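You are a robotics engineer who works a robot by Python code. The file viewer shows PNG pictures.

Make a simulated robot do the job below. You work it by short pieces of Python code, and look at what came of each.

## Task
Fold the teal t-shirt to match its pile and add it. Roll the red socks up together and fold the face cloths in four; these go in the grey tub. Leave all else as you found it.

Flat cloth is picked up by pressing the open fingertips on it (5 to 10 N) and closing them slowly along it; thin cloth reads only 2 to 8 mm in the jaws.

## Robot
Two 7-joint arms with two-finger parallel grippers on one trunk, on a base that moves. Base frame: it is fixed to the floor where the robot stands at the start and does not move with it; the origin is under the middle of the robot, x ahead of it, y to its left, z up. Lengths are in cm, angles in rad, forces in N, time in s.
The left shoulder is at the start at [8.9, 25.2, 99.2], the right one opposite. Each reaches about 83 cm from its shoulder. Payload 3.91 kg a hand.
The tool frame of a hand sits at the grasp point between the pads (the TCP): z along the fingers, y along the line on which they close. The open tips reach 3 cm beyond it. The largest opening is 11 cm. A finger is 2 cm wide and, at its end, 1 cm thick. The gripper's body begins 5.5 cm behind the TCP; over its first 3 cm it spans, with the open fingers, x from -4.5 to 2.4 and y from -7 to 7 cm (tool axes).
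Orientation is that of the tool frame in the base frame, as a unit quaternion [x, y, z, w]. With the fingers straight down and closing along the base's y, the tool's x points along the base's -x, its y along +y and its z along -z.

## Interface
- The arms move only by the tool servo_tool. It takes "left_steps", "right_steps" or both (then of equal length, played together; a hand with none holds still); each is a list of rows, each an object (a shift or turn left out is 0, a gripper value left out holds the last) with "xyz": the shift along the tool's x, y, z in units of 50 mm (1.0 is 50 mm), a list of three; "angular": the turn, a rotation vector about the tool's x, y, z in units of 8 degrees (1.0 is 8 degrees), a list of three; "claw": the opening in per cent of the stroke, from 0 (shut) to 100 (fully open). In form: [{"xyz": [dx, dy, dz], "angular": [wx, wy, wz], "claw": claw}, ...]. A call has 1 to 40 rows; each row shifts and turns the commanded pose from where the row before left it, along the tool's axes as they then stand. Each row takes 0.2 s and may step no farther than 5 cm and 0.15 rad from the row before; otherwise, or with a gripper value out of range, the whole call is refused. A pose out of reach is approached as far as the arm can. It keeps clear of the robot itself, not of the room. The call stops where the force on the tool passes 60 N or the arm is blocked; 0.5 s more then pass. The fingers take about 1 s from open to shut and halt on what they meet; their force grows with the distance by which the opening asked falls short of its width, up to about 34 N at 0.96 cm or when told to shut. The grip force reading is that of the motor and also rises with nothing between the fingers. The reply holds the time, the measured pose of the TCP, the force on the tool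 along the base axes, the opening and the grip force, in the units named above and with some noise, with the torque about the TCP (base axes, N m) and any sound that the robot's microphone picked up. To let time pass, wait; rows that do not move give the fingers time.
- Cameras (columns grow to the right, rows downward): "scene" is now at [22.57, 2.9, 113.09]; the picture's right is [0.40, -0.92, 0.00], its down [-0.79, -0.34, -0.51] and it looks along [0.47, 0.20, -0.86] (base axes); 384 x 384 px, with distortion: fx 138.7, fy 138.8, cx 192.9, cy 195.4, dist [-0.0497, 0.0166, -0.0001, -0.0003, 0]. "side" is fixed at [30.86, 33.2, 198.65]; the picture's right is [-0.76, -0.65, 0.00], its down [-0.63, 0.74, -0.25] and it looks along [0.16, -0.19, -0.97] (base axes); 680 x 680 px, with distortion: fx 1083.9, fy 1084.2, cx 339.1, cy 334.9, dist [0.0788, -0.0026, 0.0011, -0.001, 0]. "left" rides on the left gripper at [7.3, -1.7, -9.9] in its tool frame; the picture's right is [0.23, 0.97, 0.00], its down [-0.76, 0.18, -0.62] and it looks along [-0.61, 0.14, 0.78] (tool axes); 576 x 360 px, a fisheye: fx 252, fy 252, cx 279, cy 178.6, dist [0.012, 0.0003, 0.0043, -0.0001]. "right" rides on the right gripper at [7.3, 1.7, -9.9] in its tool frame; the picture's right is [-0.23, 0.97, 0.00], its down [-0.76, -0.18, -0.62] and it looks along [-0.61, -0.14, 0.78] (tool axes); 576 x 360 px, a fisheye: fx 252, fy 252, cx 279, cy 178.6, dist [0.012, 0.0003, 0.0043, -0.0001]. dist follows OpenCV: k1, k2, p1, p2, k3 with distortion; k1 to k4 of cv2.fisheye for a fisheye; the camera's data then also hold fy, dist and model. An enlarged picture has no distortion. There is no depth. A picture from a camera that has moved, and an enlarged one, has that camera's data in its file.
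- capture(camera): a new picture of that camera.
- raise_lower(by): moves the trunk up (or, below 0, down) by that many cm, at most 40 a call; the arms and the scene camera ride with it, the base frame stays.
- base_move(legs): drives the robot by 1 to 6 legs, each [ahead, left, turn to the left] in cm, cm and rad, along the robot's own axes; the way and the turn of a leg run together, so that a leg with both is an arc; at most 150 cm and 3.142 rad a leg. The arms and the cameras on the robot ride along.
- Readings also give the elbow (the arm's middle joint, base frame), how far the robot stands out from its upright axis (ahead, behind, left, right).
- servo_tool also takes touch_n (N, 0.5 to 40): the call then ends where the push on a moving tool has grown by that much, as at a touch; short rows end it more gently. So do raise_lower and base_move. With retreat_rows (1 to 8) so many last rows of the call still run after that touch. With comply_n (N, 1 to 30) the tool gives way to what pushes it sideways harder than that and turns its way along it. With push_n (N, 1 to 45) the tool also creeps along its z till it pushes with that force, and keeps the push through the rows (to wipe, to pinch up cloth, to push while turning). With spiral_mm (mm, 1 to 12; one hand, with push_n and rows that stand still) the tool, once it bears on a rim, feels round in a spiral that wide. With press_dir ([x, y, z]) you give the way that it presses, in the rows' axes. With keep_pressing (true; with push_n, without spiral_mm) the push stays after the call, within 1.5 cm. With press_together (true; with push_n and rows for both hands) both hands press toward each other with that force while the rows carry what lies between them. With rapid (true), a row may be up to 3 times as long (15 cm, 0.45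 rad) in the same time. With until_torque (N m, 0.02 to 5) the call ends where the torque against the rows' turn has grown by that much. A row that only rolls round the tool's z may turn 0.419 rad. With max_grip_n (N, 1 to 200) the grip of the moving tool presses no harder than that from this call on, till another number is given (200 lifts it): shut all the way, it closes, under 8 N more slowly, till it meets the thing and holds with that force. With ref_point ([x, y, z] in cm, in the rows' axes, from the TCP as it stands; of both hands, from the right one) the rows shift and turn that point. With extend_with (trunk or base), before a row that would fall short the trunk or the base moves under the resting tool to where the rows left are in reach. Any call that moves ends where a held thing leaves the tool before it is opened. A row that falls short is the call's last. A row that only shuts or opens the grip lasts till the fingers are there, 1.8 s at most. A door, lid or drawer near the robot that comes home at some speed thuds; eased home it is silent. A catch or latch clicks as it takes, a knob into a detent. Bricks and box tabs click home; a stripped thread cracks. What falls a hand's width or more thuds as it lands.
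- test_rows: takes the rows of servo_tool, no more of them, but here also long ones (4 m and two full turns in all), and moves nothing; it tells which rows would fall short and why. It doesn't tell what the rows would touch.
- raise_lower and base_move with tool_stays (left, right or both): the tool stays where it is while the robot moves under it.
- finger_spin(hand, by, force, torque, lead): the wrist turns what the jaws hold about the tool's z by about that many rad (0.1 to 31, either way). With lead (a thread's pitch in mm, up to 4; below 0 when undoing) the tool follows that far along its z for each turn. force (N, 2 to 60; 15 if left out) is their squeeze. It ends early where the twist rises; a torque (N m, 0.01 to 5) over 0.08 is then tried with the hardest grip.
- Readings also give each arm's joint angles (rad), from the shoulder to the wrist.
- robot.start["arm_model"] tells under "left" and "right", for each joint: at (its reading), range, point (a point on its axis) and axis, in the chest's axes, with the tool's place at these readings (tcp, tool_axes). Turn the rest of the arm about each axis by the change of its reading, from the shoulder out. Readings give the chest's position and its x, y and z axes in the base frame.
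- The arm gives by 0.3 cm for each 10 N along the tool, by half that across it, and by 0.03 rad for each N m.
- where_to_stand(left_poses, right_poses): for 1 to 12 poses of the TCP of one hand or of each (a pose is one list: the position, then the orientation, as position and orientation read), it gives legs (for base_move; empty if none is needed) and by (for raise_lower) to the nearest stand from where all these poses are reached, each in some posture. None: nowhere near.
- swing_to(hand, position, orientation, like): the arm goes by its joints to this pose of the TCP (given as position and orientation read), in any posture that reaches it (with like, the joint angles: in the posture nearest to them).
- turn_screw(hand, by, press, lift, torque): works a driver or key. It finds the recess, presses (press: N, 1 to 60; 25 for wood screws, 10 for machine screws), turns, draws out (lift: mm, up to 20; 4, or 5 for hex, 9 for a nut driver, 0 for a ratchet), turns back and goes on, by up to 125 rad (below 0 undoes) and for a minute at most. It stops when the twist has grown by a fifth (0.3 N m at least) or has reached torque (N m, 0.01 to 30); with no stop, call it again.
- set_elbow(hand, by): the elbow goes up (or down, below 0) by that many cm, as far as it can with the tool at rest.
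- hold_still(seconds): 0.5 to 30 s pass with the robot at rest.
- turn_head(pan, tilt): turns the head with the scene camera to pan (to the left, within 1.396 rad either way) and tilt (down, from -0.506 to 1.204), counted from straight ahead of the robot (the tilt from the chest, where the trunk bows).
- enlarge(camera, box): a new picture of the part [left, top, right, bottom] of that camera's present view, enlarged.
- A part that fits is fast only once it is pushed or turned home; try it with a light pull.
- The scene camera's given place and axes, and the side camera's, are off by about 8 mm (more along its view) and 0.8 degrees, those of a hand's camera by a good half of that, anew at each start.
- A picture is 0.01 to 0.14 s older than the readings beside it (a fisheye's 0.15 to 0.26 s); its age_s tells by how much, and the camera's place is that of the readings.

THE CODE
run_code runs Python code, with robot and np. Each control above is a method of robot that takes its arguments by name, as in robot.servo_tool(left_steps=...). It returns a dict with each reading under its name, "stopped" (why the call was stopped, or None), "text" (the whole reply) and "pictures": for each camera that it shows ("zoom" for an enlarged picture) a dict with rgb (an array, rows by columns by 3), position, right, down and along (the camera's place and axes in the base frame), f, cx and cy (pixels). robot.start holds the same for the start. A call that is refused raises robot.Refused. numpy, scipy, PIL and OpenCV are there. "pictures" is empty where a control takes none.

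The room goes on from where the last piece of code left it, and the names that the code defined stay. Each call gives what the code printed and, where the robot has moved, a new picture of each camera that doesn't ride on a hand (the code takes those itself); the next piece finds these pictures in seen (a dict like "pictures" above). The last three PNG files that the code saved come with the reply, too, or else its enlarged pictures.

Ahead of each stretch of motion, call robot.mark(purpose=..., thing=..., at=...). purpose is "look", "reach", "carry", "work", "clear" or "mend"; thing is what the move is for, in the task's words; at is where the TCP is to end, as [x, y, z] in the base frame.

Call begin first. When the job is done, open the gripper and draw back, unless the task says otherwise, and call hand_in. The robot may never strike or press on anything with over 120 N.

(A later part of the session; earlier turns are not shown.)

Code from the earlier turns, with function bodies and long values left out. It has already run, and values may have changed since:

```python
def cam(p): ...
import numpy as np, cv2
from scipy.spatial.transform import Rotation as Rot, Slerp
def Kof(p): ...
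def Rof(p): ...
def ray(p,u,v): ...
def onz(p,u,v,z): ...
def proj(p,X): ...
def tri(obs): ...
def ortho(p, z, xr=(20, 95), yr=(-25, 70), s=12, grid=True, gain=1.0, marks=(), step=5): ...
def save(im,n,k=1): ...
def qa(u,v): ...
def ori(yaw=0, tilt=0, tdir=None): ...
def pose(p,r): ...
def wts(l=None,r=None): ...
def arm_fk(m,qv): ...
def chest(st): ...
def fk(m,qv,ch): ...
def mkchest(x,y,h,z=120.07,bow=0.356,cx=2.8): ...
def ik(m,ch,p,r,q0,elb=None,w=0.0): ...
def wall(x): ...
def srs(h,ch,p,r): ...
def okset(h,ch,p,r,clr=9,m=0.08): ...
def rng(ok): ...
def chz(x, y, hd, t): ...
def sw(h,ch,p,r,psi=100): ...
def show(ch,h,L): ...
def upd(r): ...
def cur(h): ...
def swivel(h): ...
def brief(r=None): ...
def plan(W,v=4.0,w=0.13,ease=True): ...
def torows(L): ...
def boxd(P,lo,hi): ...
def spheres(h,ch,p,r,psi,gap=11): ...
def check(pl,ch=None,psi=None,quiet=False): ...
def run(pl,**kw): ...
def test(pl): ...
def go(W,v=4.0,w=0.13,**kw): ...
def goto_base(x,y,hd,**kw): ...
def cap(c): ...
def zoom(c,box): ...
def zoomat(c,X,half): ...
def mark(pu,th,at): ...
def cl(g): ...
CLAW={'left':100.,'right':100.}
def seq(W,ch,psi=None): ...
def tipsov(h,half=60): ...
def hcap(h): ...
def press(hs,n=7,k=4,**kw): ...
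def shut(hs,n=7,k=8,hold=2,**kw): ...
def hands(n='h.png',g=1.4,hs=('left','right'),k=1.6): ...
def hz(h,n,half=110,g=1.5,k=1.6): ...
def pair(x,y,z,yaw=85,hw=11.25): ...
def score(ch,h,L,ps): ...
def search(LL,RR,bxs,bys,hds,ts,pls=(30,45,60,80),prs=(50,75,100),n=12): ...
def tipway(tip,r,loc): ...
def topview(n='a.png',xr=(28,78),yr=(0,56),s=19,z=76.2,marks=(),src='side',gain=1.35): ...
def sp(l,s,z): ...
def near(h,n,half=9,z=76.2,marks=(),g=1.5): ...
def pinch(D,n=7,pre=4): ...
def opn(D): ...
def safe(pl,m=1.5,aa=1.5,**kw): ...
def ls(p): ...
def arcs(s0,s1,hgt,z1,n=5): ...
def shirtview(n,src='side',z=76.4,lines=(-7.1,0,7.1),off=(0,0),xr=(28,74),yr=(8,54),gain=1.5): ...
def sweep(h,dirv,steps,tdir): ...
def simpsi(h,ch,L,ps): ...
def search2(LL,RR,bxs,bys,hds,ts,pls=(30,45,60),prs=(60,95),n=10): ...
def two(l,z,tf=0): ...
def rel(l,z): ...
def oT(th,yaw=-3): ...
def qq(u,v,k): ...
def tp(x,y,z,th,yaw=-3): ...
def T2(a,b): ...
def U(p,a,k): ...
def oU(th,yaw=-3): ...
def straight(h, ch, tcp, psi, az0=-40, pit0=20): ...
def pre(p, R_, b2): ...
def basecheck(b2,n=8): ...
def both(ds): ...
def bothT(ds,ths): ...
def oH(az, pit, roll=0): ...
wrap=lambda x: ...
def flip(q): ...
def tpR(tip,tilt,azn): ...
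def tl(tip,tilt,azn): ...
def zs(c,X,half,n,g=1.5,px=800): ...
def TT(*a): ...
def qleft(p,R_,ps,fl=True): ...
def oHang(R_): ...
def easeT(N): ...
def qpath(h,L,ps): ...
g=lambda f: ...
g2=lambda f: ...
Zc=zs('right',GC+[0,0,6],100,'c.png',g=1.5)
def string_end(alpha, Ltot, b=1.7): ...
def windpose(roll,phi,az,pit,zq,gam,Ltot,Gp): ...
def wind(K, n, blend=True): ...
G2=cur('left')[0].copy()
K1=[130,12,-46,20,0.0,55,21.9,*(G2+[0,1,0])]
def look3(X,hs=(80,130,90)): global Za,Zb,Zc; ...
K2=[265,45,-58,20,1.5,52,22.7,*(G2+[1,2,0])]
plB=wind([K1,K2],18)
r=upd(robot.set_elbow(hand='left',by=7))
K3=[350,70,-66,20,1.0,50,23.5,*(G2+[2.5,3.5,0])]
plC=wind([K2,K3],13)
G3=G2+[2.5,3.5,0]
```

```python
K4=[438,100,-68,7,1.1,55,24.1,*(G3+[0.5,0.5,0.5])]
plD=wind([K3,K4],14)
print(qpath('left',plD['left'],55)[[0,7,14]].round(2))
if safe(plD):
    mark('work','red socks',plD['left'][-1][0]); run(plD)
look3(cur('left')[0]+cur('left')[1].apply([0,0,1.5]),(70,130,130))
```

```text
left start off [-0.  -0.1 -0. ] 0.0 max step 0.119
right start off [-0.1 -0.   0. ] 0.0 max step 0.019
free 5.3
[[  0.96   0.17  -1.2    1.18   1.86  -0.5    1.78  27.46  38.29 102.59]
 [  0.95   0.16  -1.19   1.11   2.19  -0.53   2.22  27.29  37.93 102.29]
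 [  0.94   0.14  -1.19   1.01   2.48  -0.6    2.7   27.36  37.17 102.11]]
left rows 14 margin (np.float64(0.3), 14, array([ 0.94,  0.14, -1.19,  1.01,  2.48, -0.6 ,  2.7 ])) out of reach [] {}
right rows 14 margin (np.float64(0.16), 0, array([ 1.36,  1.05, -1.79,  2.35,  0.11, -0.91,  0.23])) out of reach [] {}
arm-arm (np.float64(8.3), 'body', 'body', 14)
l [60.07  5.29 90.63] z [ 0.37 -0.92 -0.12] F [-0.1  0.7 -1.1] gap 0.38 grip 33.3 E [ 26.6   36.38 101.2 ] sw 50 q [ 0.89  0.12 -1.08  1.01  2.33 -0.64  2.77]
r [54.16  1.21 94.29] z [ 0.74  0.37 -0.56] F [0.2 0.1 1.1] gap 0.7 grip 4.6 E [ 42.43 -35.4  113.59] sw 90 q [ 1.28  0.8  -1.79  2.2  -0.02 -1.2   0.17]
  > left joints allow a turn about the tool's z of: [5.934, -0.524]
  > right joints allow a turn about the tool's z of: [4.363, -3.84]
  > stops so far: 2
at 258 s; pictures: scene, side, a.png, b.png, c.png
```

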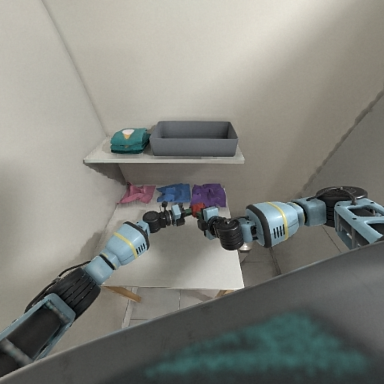

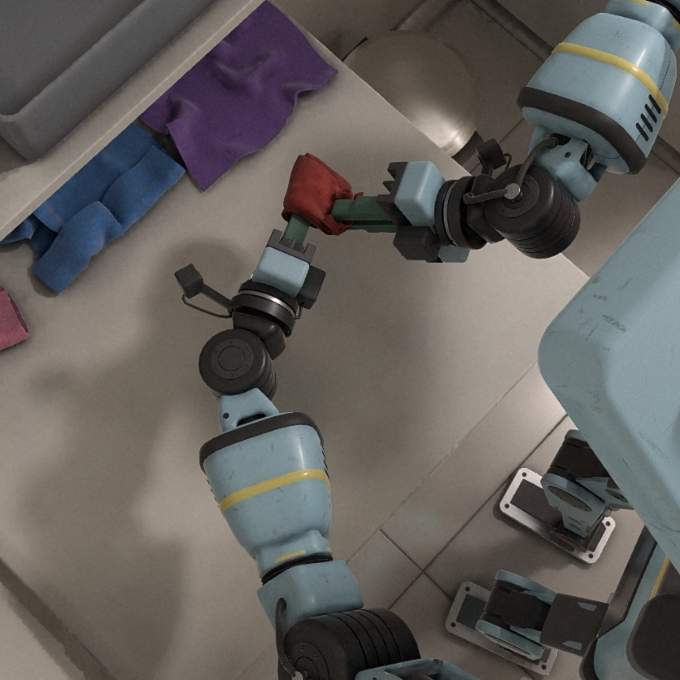

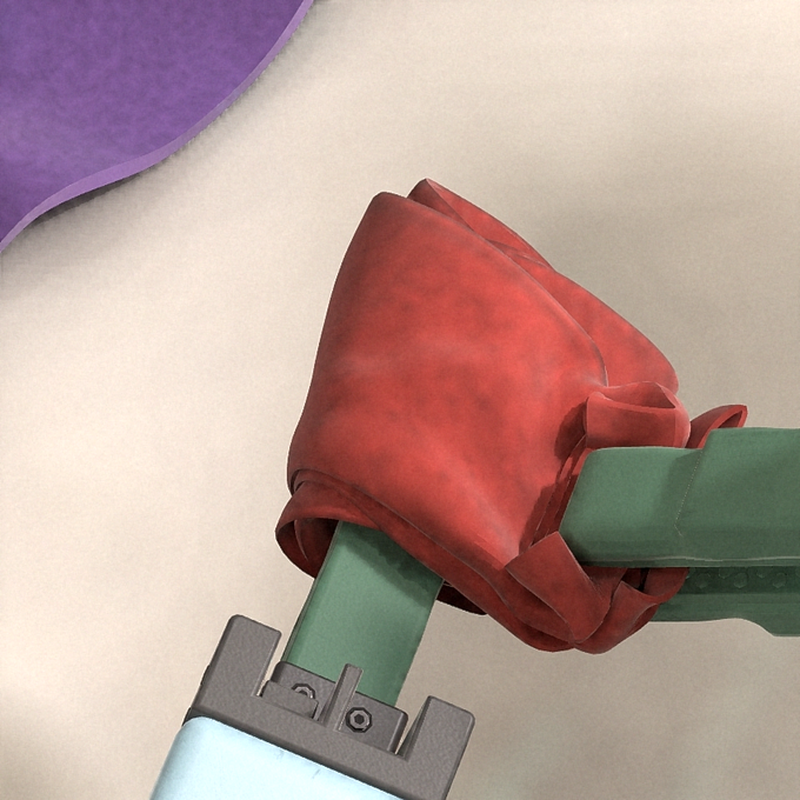

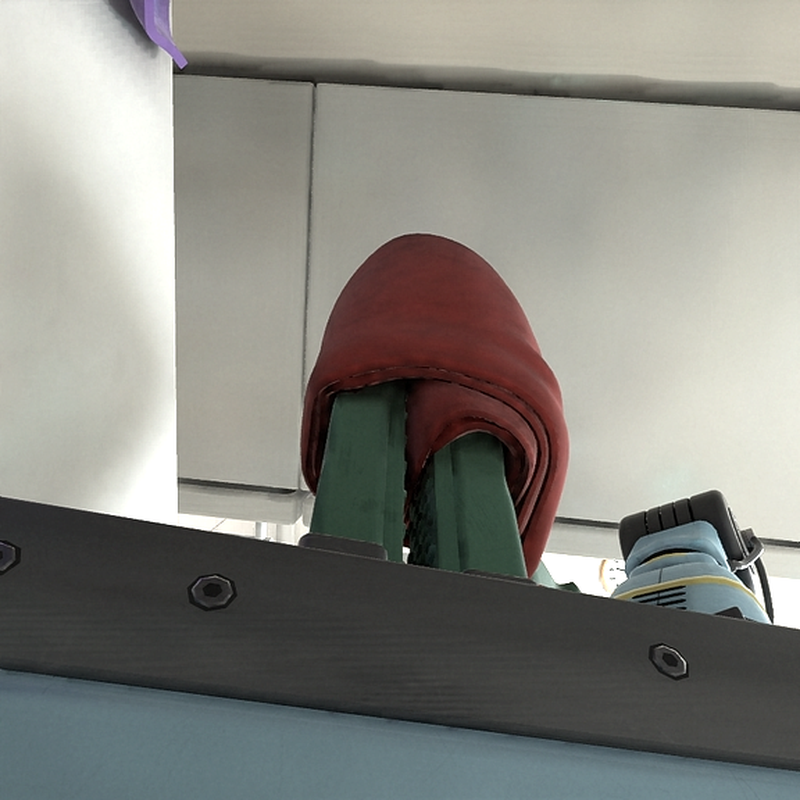

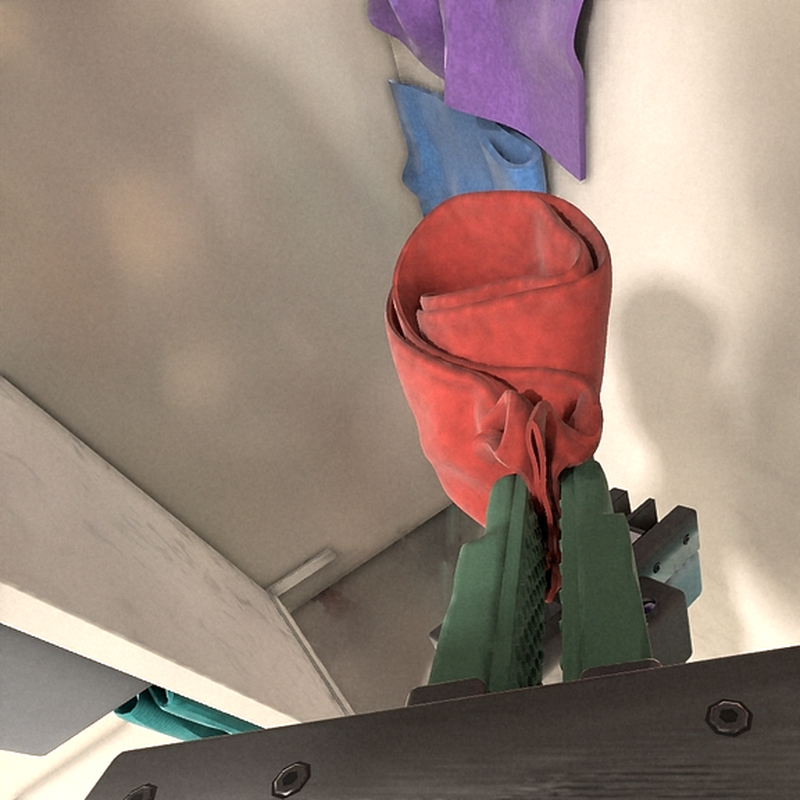

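```python
G4=G3+[0.5,0.5,0.5]
K5=[438,150,-68,7,1.2,62,24.4,*G4]
plE=wind([K4,K5],6);plE={'right':plE['right']}
F4=oH(-68,7);print(F4.inv().apply(plE['right'][-1][0]+plE['right'][-1][1].apply([0,0,2.8])-G4))
if safe(plE):
    mark('work','red socks',plE['right'][-1][0]); run(plE)
look3(cur('left')[0]+cur('left')[1].apply([0,0,1.5]),(60,130,130))
```

```text
left start off [-0.  0.  0.] 0.0 max step 0.001
right start off [0. 0. 0.] 1.0 max step 0.023
free 2.5
[-0.02  3.68  1.2 ]
right rows 6 margin (np.float64(0.31), 0, array([ 1.29,  0.8 , -1.8 ,  2.2 , -0.03, -1.2 ,  0.17])) out of reach [] {}
arm-arm (np.float64(6.7), 'body', 'body', 6)
l [60.17  5.45 90.41] z [ 0.37 -0.92 -0.12] F [ 3.6  2.2 -8.1] gap 0.38 grip 33.6 E [ 26.6  36.3 101.2] sw 50 q [ 0.89  0.12 -1.08  1.    2.33 -0.64  2.76]
r [54.83  1.7  91.95] z [ 0.8   0.39 -0.46] F [-3.4 -1.6  8.2] gap 0.54 grip 34.2 E [ 41.79 -34.6  111.3 ] sw 90 q [ 1.2   0.76 -1.81  2.11 -0.27 -1.18  0.27]
  > right joints allow a turn about the tool's z of: [4.363, -3.84]
  > stops so far: 2
at 260 s; pictures: scene, side, a.png, b.png, c.png
```

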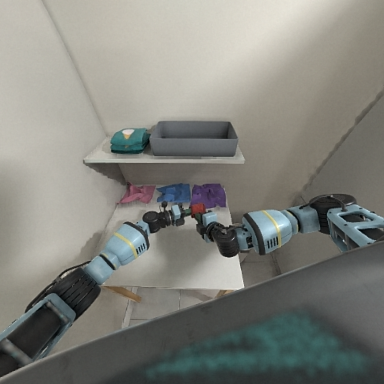

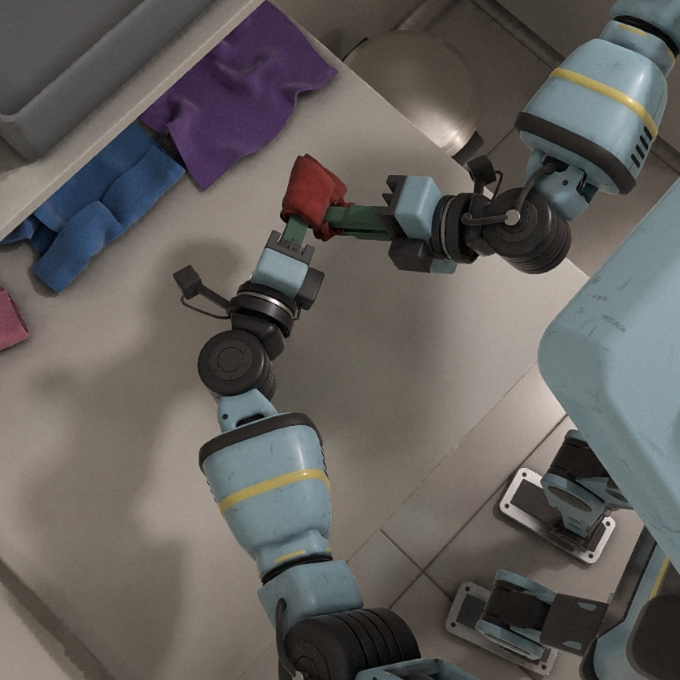

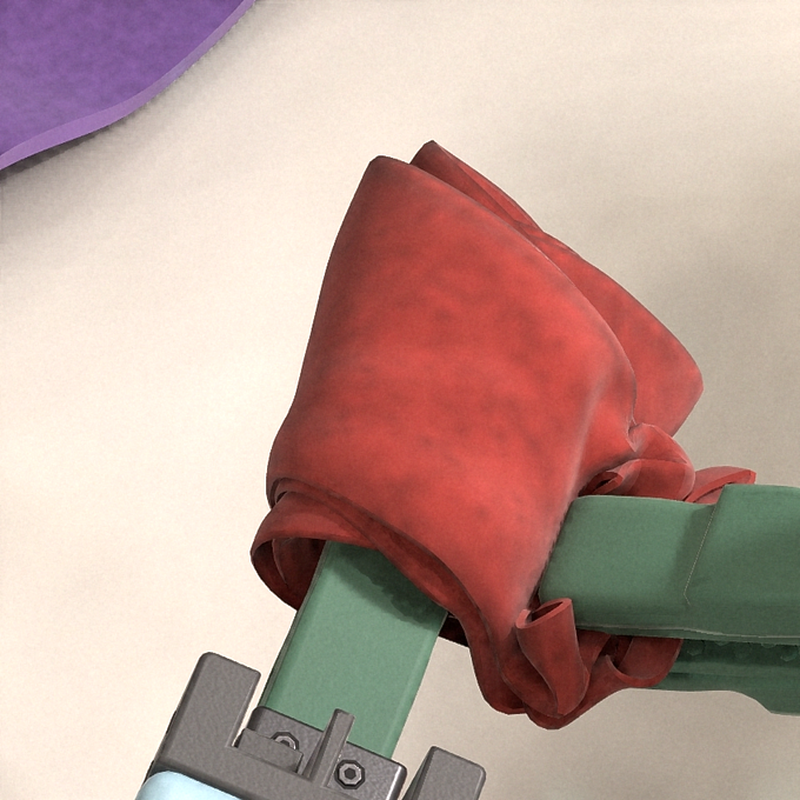

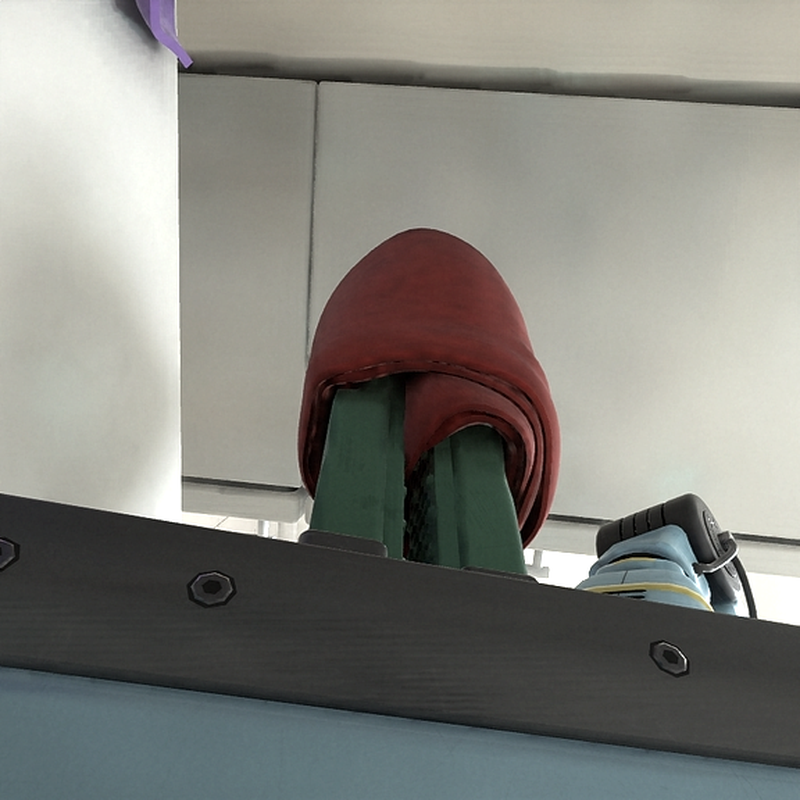

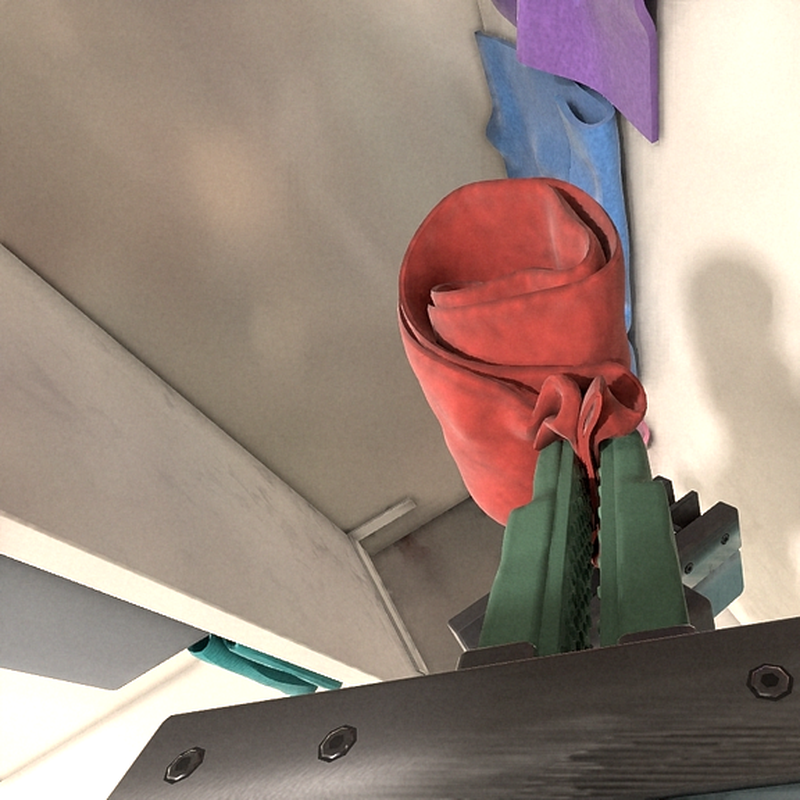

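```python
p,R_=cur('right');zR=R_.apply([0,0,1]);yR=R_.apply([0,1,0]);print(yR)
W={'right':[(p-0.4*zR+0.3*yR,None,cl(2.2)),(p-1.8*zR+0.8*yR,None,cl(4)),(p-4*zR,None,cl(8))]}
pl=plan(W,v=[0.3,1.0,1.2])
if safe(pl):
    mark('clear','red socks',W['right'][-1][0]); run(pl)
look3(cur('left')[0]+cur('left')[1].apply([0,0,1.5]),(60,130,130))
```

```text
[-0.47 -0.08 -0.88]
right rows 7 margin (np.float64(0.26), 7, array([ 1.22,  0.82, -1.86,  2.25, -0.29, -1.27,  0.27])) out of reach [] {}
arm-arm (np.float64(7.1), 'body', 'body', 0)
l [60.12  5.3  90.64] z [ 0.37 -0.92 -0.12] F [ 0.4  0.7 -0.4] gap 0.38 grip 33.8 E [ 26.59  36.4  101.29] sw 50 q [ 0.89  0.12 -1.08  1.01  2.33 -0.64  2.77]
r [51.71  0.18 93.55] z [ 0.79  0.39 -0.47] F [-0.3  0.2  0.3] gap 7.97 grip 0.1 E [ 40.69 -36.39 111.49] sw 90 q [ 1.18  0.82 -1.81  2.24 -0.28 -1.26  0.25]
  > right joints allow a turn about the tool's z of: [4.363, -3.84]
  > stops so far: 2
at 265 s; pictures: scene, side, a.png, b.png, c.png
```

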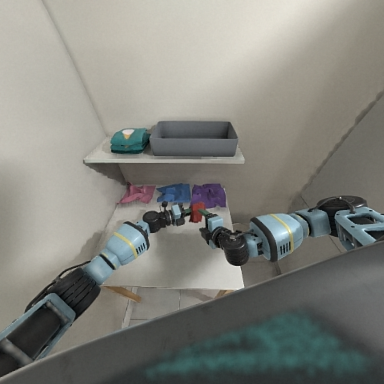

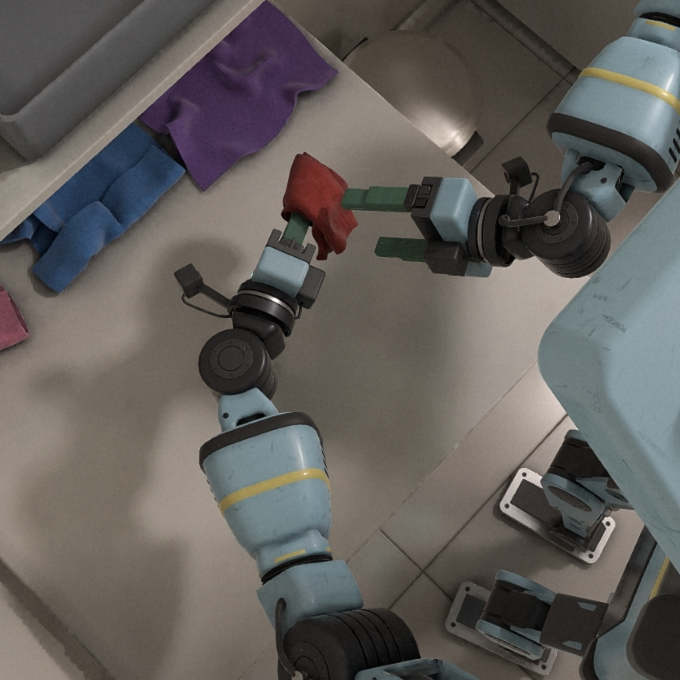

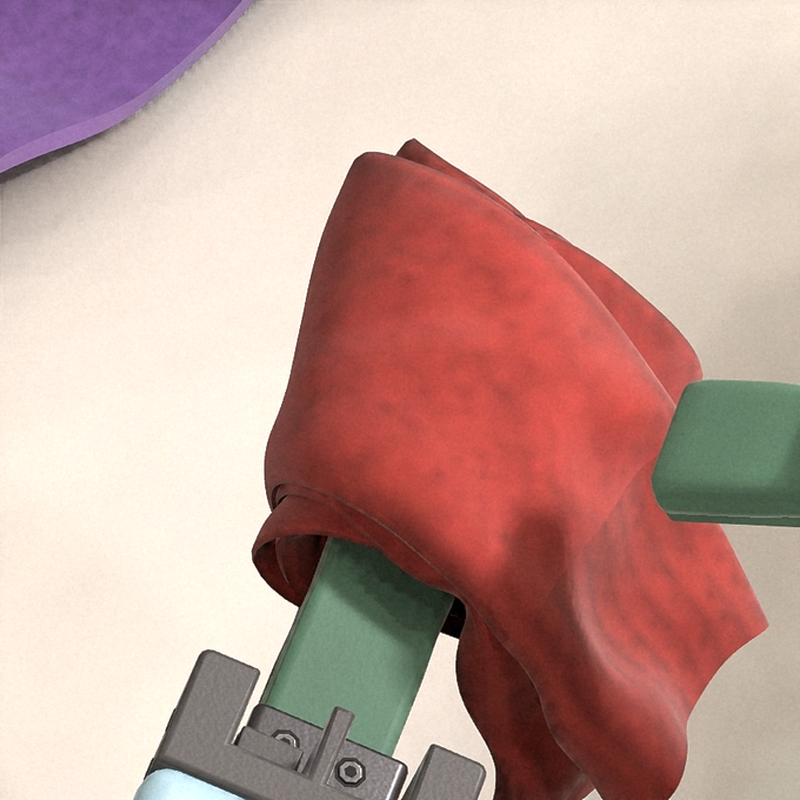

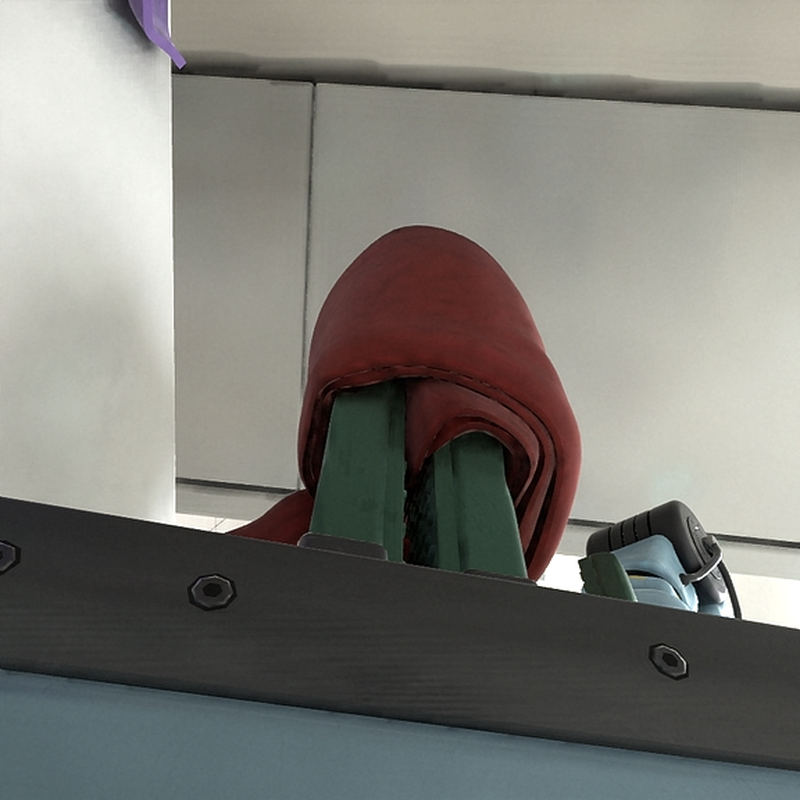

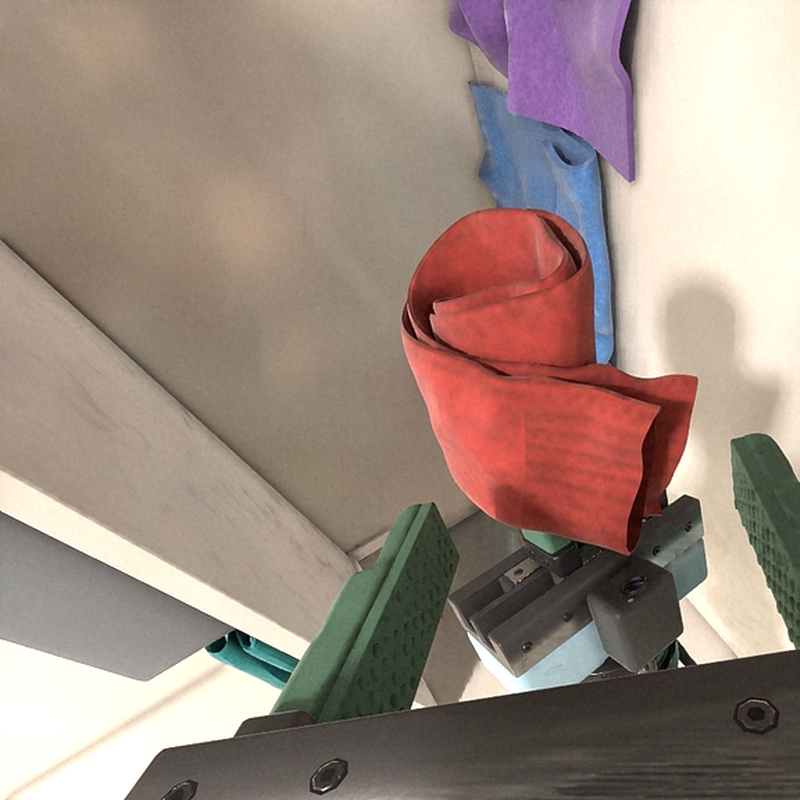

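```python
G4=cur('left')[0].copy()
Za=zs('side',G4+F4.apply([-1,2,1]),55,'a.png');Zd=zs('scene',G4+F4.apply([-1,2,1]),16,'b.png',g=1.4)
# draw the axis and a ring in the right hand's picture
im=cv2.resize(np.clip(Zc['rgb']*1.5,0,255).astype(np.uint8),(800,800))
for zz,col in((-2,(255,255,0)),(3,(0,255,255)),(5,(0,255,0))):
    A=np.radians(np.arange(0,361,10));P=G4+F4.apply(np.stack([2.6*np.cos(A),2.6*np.sin(A),np.full(len(A),zz)],1))
    cv2.polylines(im,[((proj(Zc,P)+.5)*Zc['k']).astype(np.int32)],False,col,1)
save(im,'c.png')
```

```text
at 271 s; pictures: a.png, b.png, c.png
```

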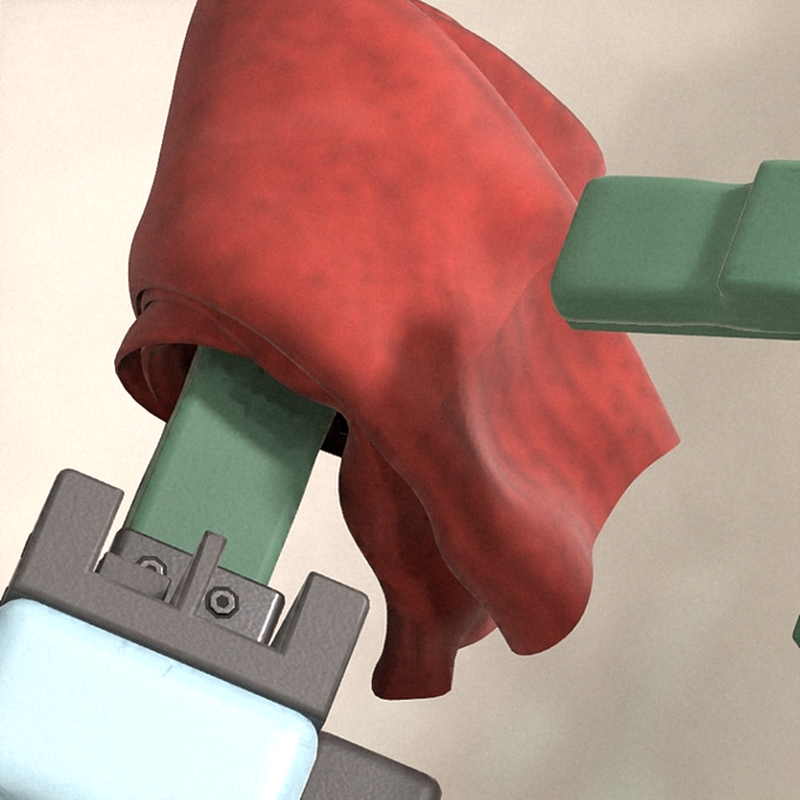

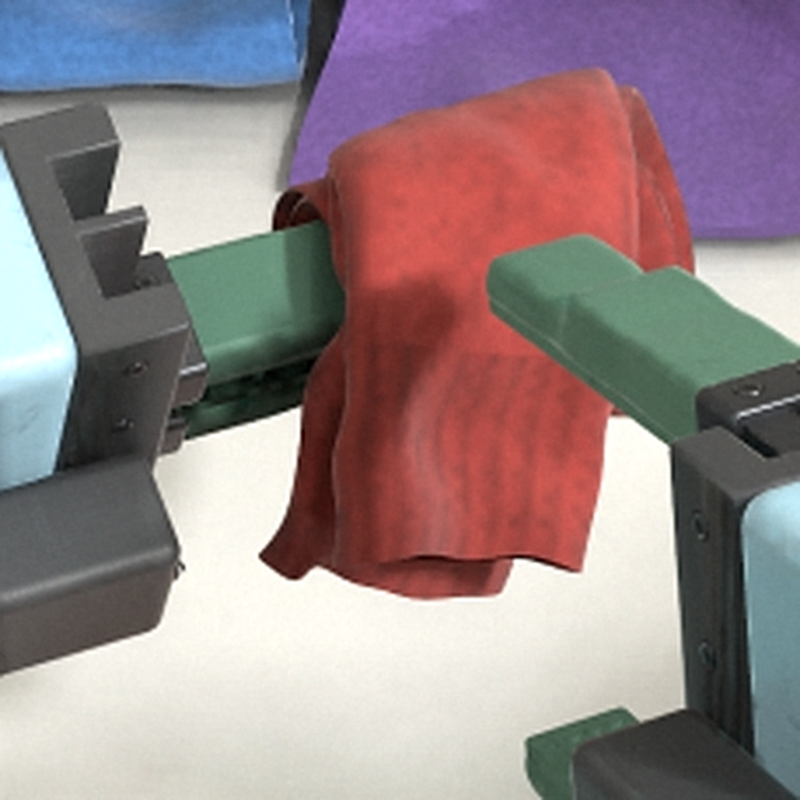

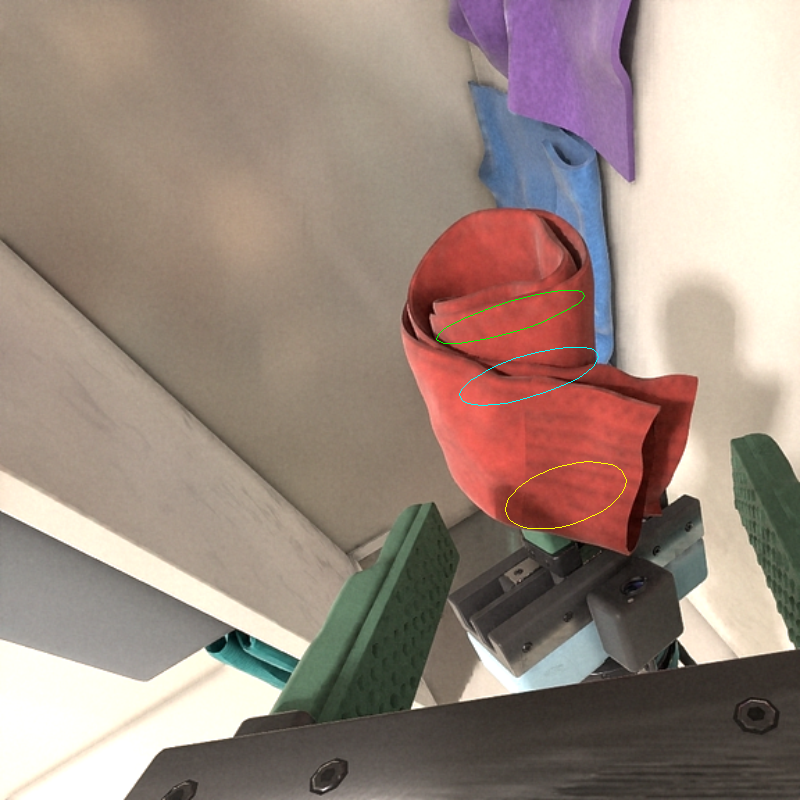

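```python
def TF(n,*a):
    X,e=tri([U(p,uv,p['k']) for p,uv in a]);print(n,F4.inv().apply(X-G4),e)
TF('outer tip-side',(Za,(679,440)),(Zd,(582,571)),(Zc,(659,404)))
TF('outer palm-side',(Za,(520,654)),(Zc,(628,554)))
TF('inner tip-side',(Zd,(503,592)),(Zc,(697,377)))
TF('inner palm-side',(Za,(385,697)),(Zc,(655,515)))
TF('roll near corner',(Za,(605,170)),(Zc,(435,312)))
print(F4.inv().apply(cur('right')[0]-G4),F4.inv().apply(Zc['position']-G4))
```

```text
outer tip-side [-1.79  5.93  2.47] [0.32, 0.28, 0.08]
outer palm-side [-0.08  4.94 -2.7 ] [0.07, 0.07]
inner tip-side [-4.1   4.49  2.17] [0.01, 0.01]
inner palm-side [-2.38  3.07 -3.  ] [0.02, 0.02]
roll near corner [2.39 3.66 5.22] [1.28, 1.28]
[3.08 9.72 1.23] [ 6.02 19.29  8.53]
at 271 s; pictures: none, as the robot has not moved
```

```python
def RinF(F,gam):
    g_=np.radians(gam);zR=-np.array([np.cos(g_),np.sin(g_),0]);xR=np.array([0,0,1.])
    return F*Rot.from_matrix(np.stack([xR,np.cross(zR,xR),zR],1))
RG=RinF(F4,45);zR=RG.apply([0,0,1])
C=G4+F4.apply([0.4,0.1,4.5]);TG=C-0.6*zR
W={'right':[(C-7*zR+F4.apply([0,0,-0.3]),RinF(F4,52),cl(8.5)),(TG,RG,cl(8.5))]}
pl=plan(W,v=2.2)
if safe(pl):
    mark('reach','red socks',TG); run(pl)
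look3(G4+F4.apply([0,0,3]),(60,130,130))
```

```text
right rows 7 margin (np.float64(0.27), 1, array([ 1.23,  0.84, -1.82,  2.25, -0.2 , -1.22,  0.23])) out of reach [] {}
arm-arm (np.float64(6.7), 'body', 'body', 7)
l [60.13  5.29 90.69] z [ 0.37 -0.92 -0.12] F [ 0.3  0.6 -0.6] gap 0.38 grip 34.1 E [ 26.59  36.48 101.2 ] sw 50 q [ 0.89  0.12 -1.09  1.01  2.33 -0.64  2.77]
r [61.36  0.88 90.95] z [ 0.62  0.34 -0.7 ] F [-0.3  0.   0.7] gap 8.48 grip 0.1 E [ 44.28 -33.71 116.02] sw 95 q [ 1.41  0.75 -1.81  1.9   0.33 -0.92  0.01]
  > right joints allow a turn about the tool's z of: [4.538, -3.665]
  > stops so far: 2
at 275 s; pictures: scene, side, a.png, b.png, c.png
```

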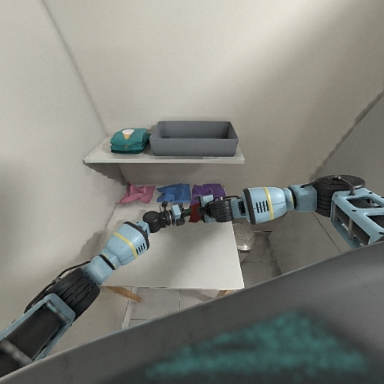

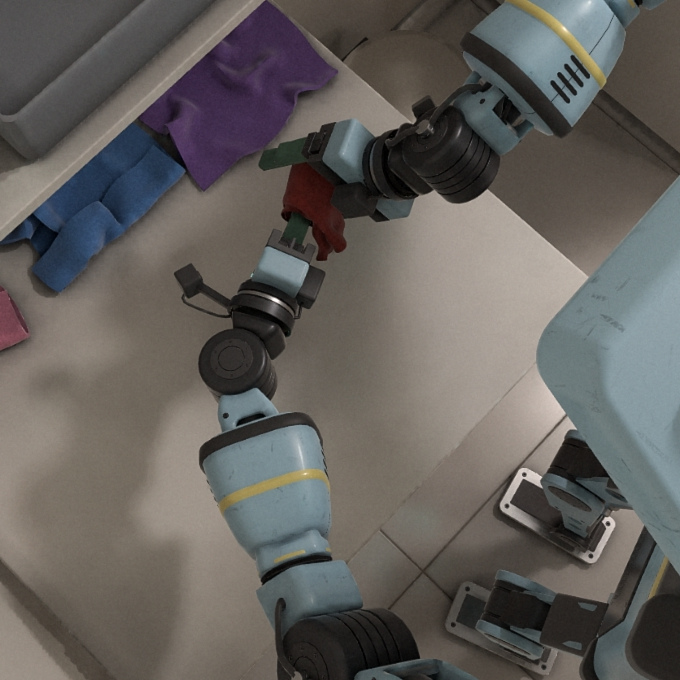

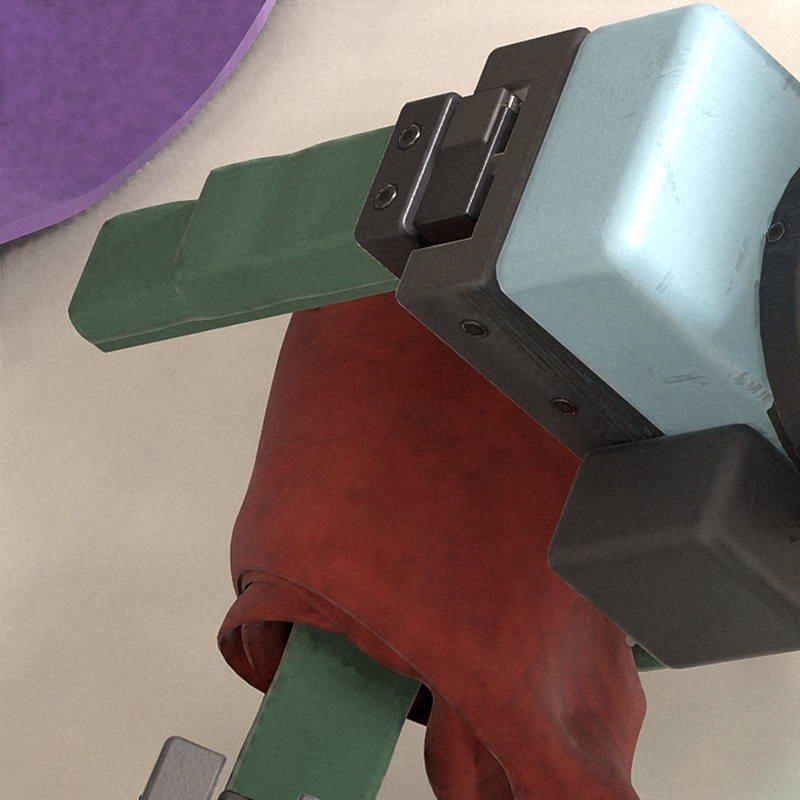

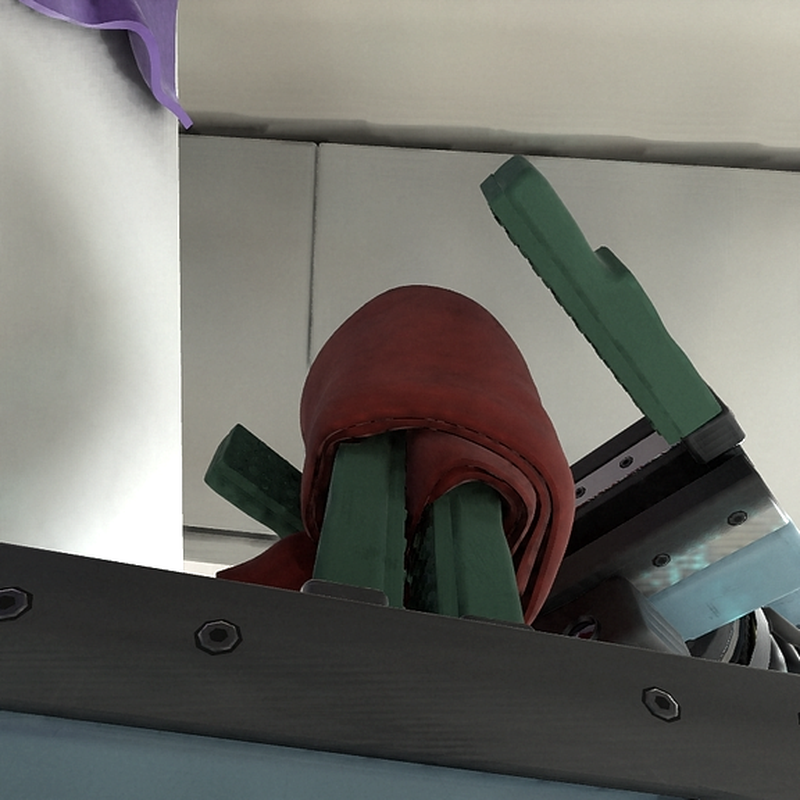

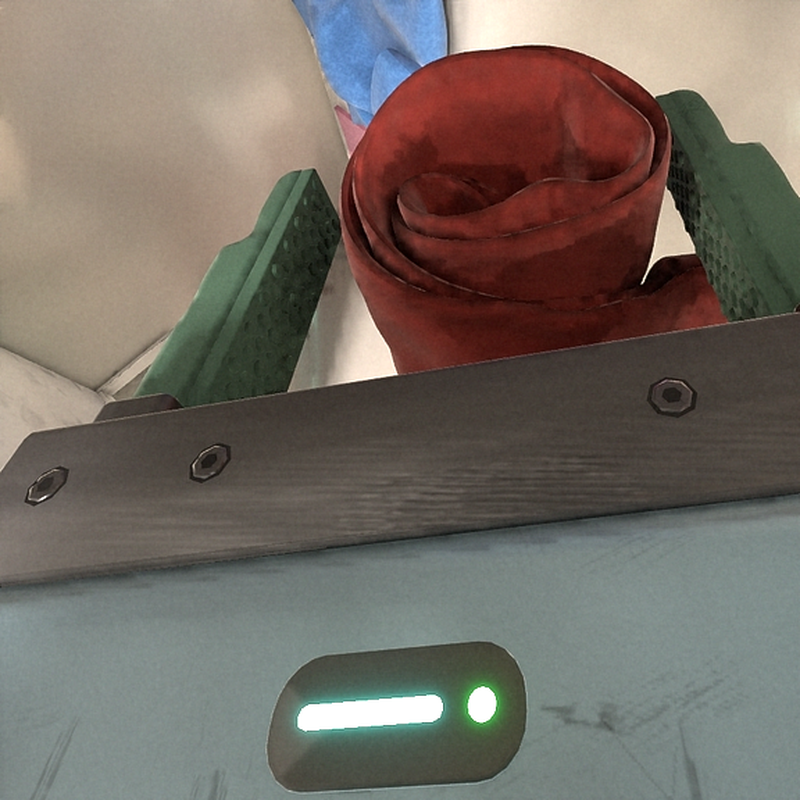

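```python
mark('work','red socks',TG)
gs=[7,5.5,4.5,3.6,2.8,2.1,1.5,1.5]
r=upd(robot.servo_tool(left_steps=[{'claw':cl(1.2)}]+[{}]*(len(gs)-1),right_steps=[{'claw':cl(x)} for x in gs]));CLAW['left']=cl(1.2);CLAW['right']=cl(1.5);brief(r)
look3(G4+F4.apply([0,0,3]),(60,130,130))
```

```text
l [60.21  5.36 90.71] z [ 0.38 -0.92 -0.12] F [3.3 1.4 0.7] gap 0.86 grip 0.0 E [ 26.6   36.4  101.21] sw 50 q [ 0.89  0.12 -1.08  1.01  2.32 -0.64  2.75]
r [61.23  0.83 90.82] z [ 0.6   0.34 -0.72] F [-2.8 -0.4  0.3] gap 4.02 grip 33.5 E [ 44.38 -33.6  116.18] sw 95 q [ 1.42  0.75 -1.82  1.9   0.37 -0.91 -0.02]
  > left joints allow a turn about the tool's z of: [5.934, -0.524]
  > right joints allow a turn about the tool's z of: [4.538, -3.665]
  > stops so far: 2
at 279 s; pictures: scene, side, a.png, b.png, c.png
```

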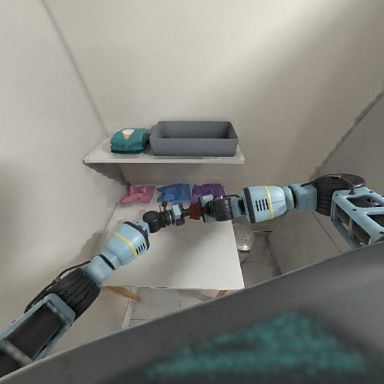

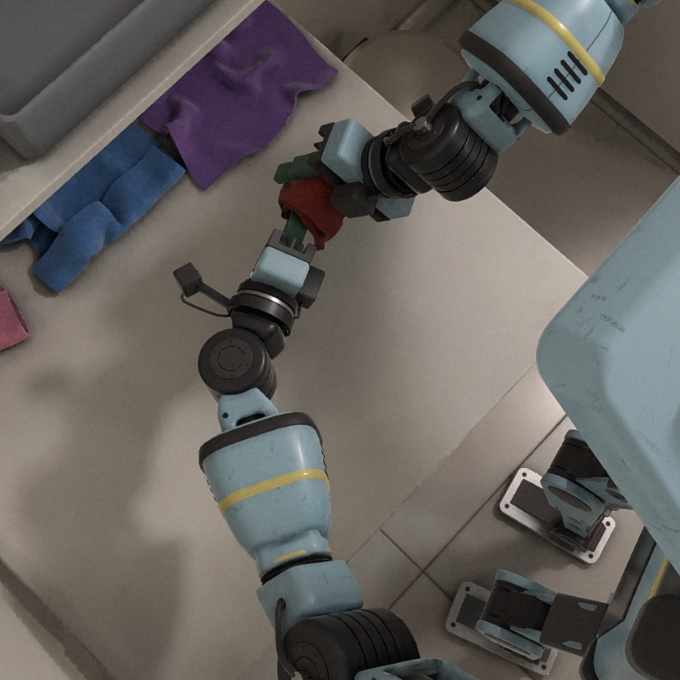

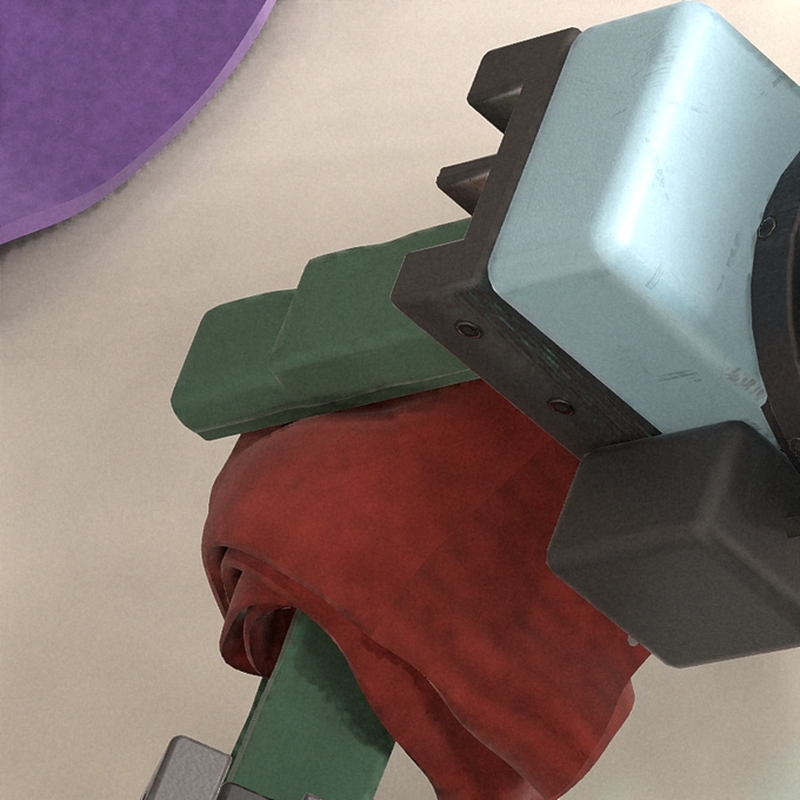

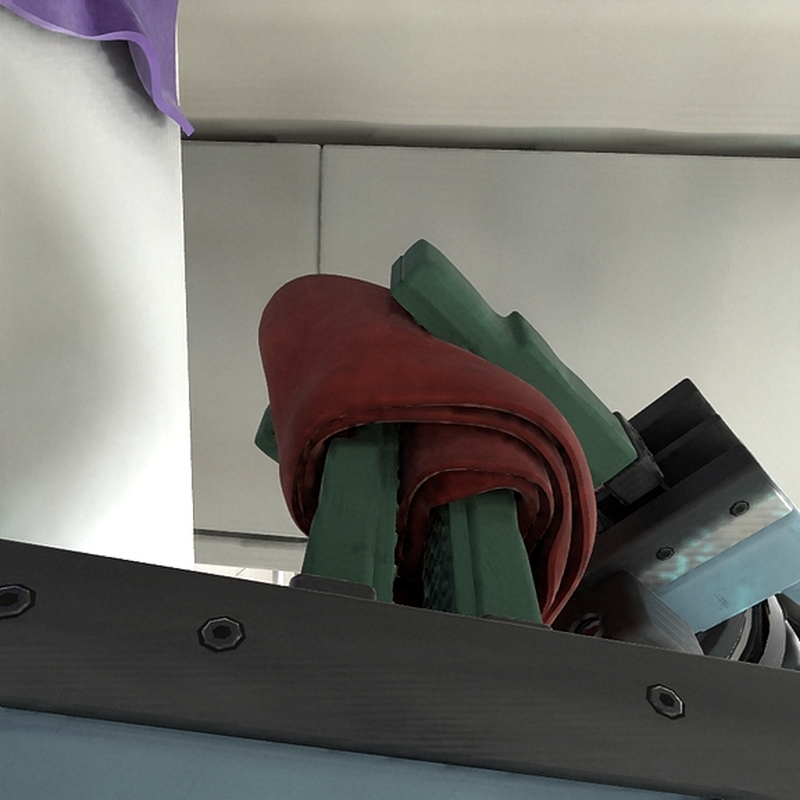

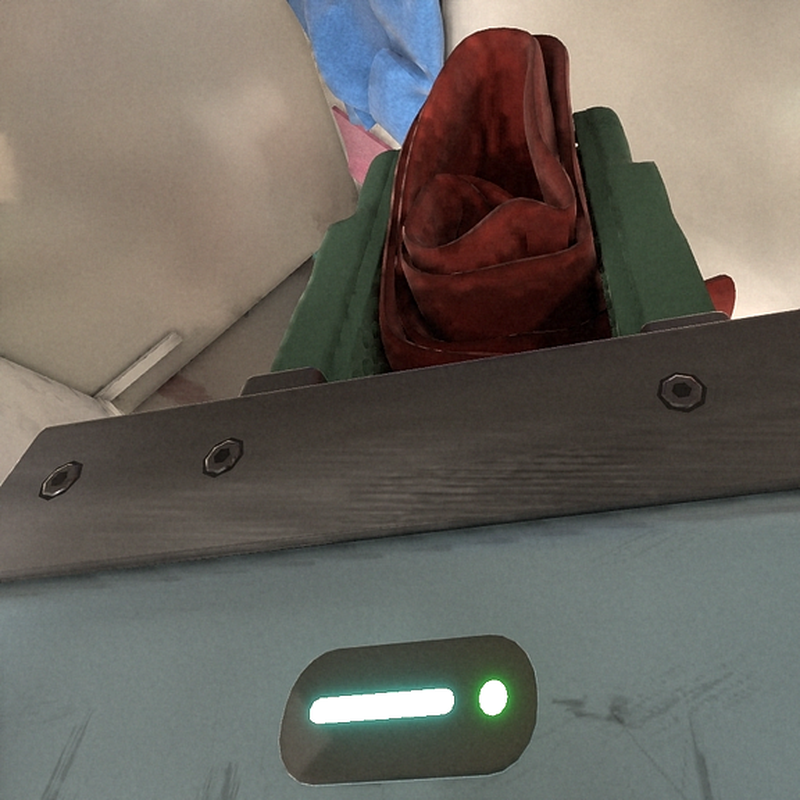

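```python
r=upd(robot.servo_tool(right_steps=[{'claw':0.},{}],max_grip_n=6));CLAW['right']=0.;brief(r)
r=upd(robot.servo_tool(left_steps=[{'xyz':[0,0,-0.25/5]}]*6+[{}]*2));brief(r)
look3(G4+F4.apply([0,0,3]),(60,130,130))
```

```text
l [60.19  5.33 90.71] z [ 0.37 -0.92 -0.12] F [2.9 1.3 1.2] gap 1.08 grip 0.0 E [ 26.6   36.4  101.21] sw 50 q [ 0.89  0.12 -1.08  1.01  2.33 -0.64  2.77]
r [61.24  0.8  90.84] z [ 0.62  0.34 -0.71] F [-2.6 -0.4  0.4] gap 4.43 grip 7.7 E [ 44.22 -33.78 115.9 ] sw 95 q [ 1.4   0.75 -1.81  1.91  0.33 -0.91  0.  ]
  > right joints allow a turn about the tool's z of: [4.538, -3.665]
  > stops so far: 2
l [59.52  6.71 90.79] z [ 0.37 -0.92 -0.12] F [ 0.3  0.4 -0.5] gap 1.16 grip 0.0 E [ 26.01  37.91 101.1 ] sw 50 q [ 0.88  0.17 -1.08  1.07  2.33 -0.64  2.79]
r [61.37  0.8  90.95] z [ 0.62  0.34 -0.7 ] F [-0.1  0.3  0.3] gap 3.19 grip 0.7 E [ 44.22 -33.78 115.9 ] sw 95 q [ 1.4   0.76 -1.81  1.9   0.33 -0.91  0.  ]
  > left joints allow a turn about the tool's z of: [5.934, -0.349]
  > stops so far: 2
at 284 s; pictures: scene, side, a.png, b.png, c.png
```

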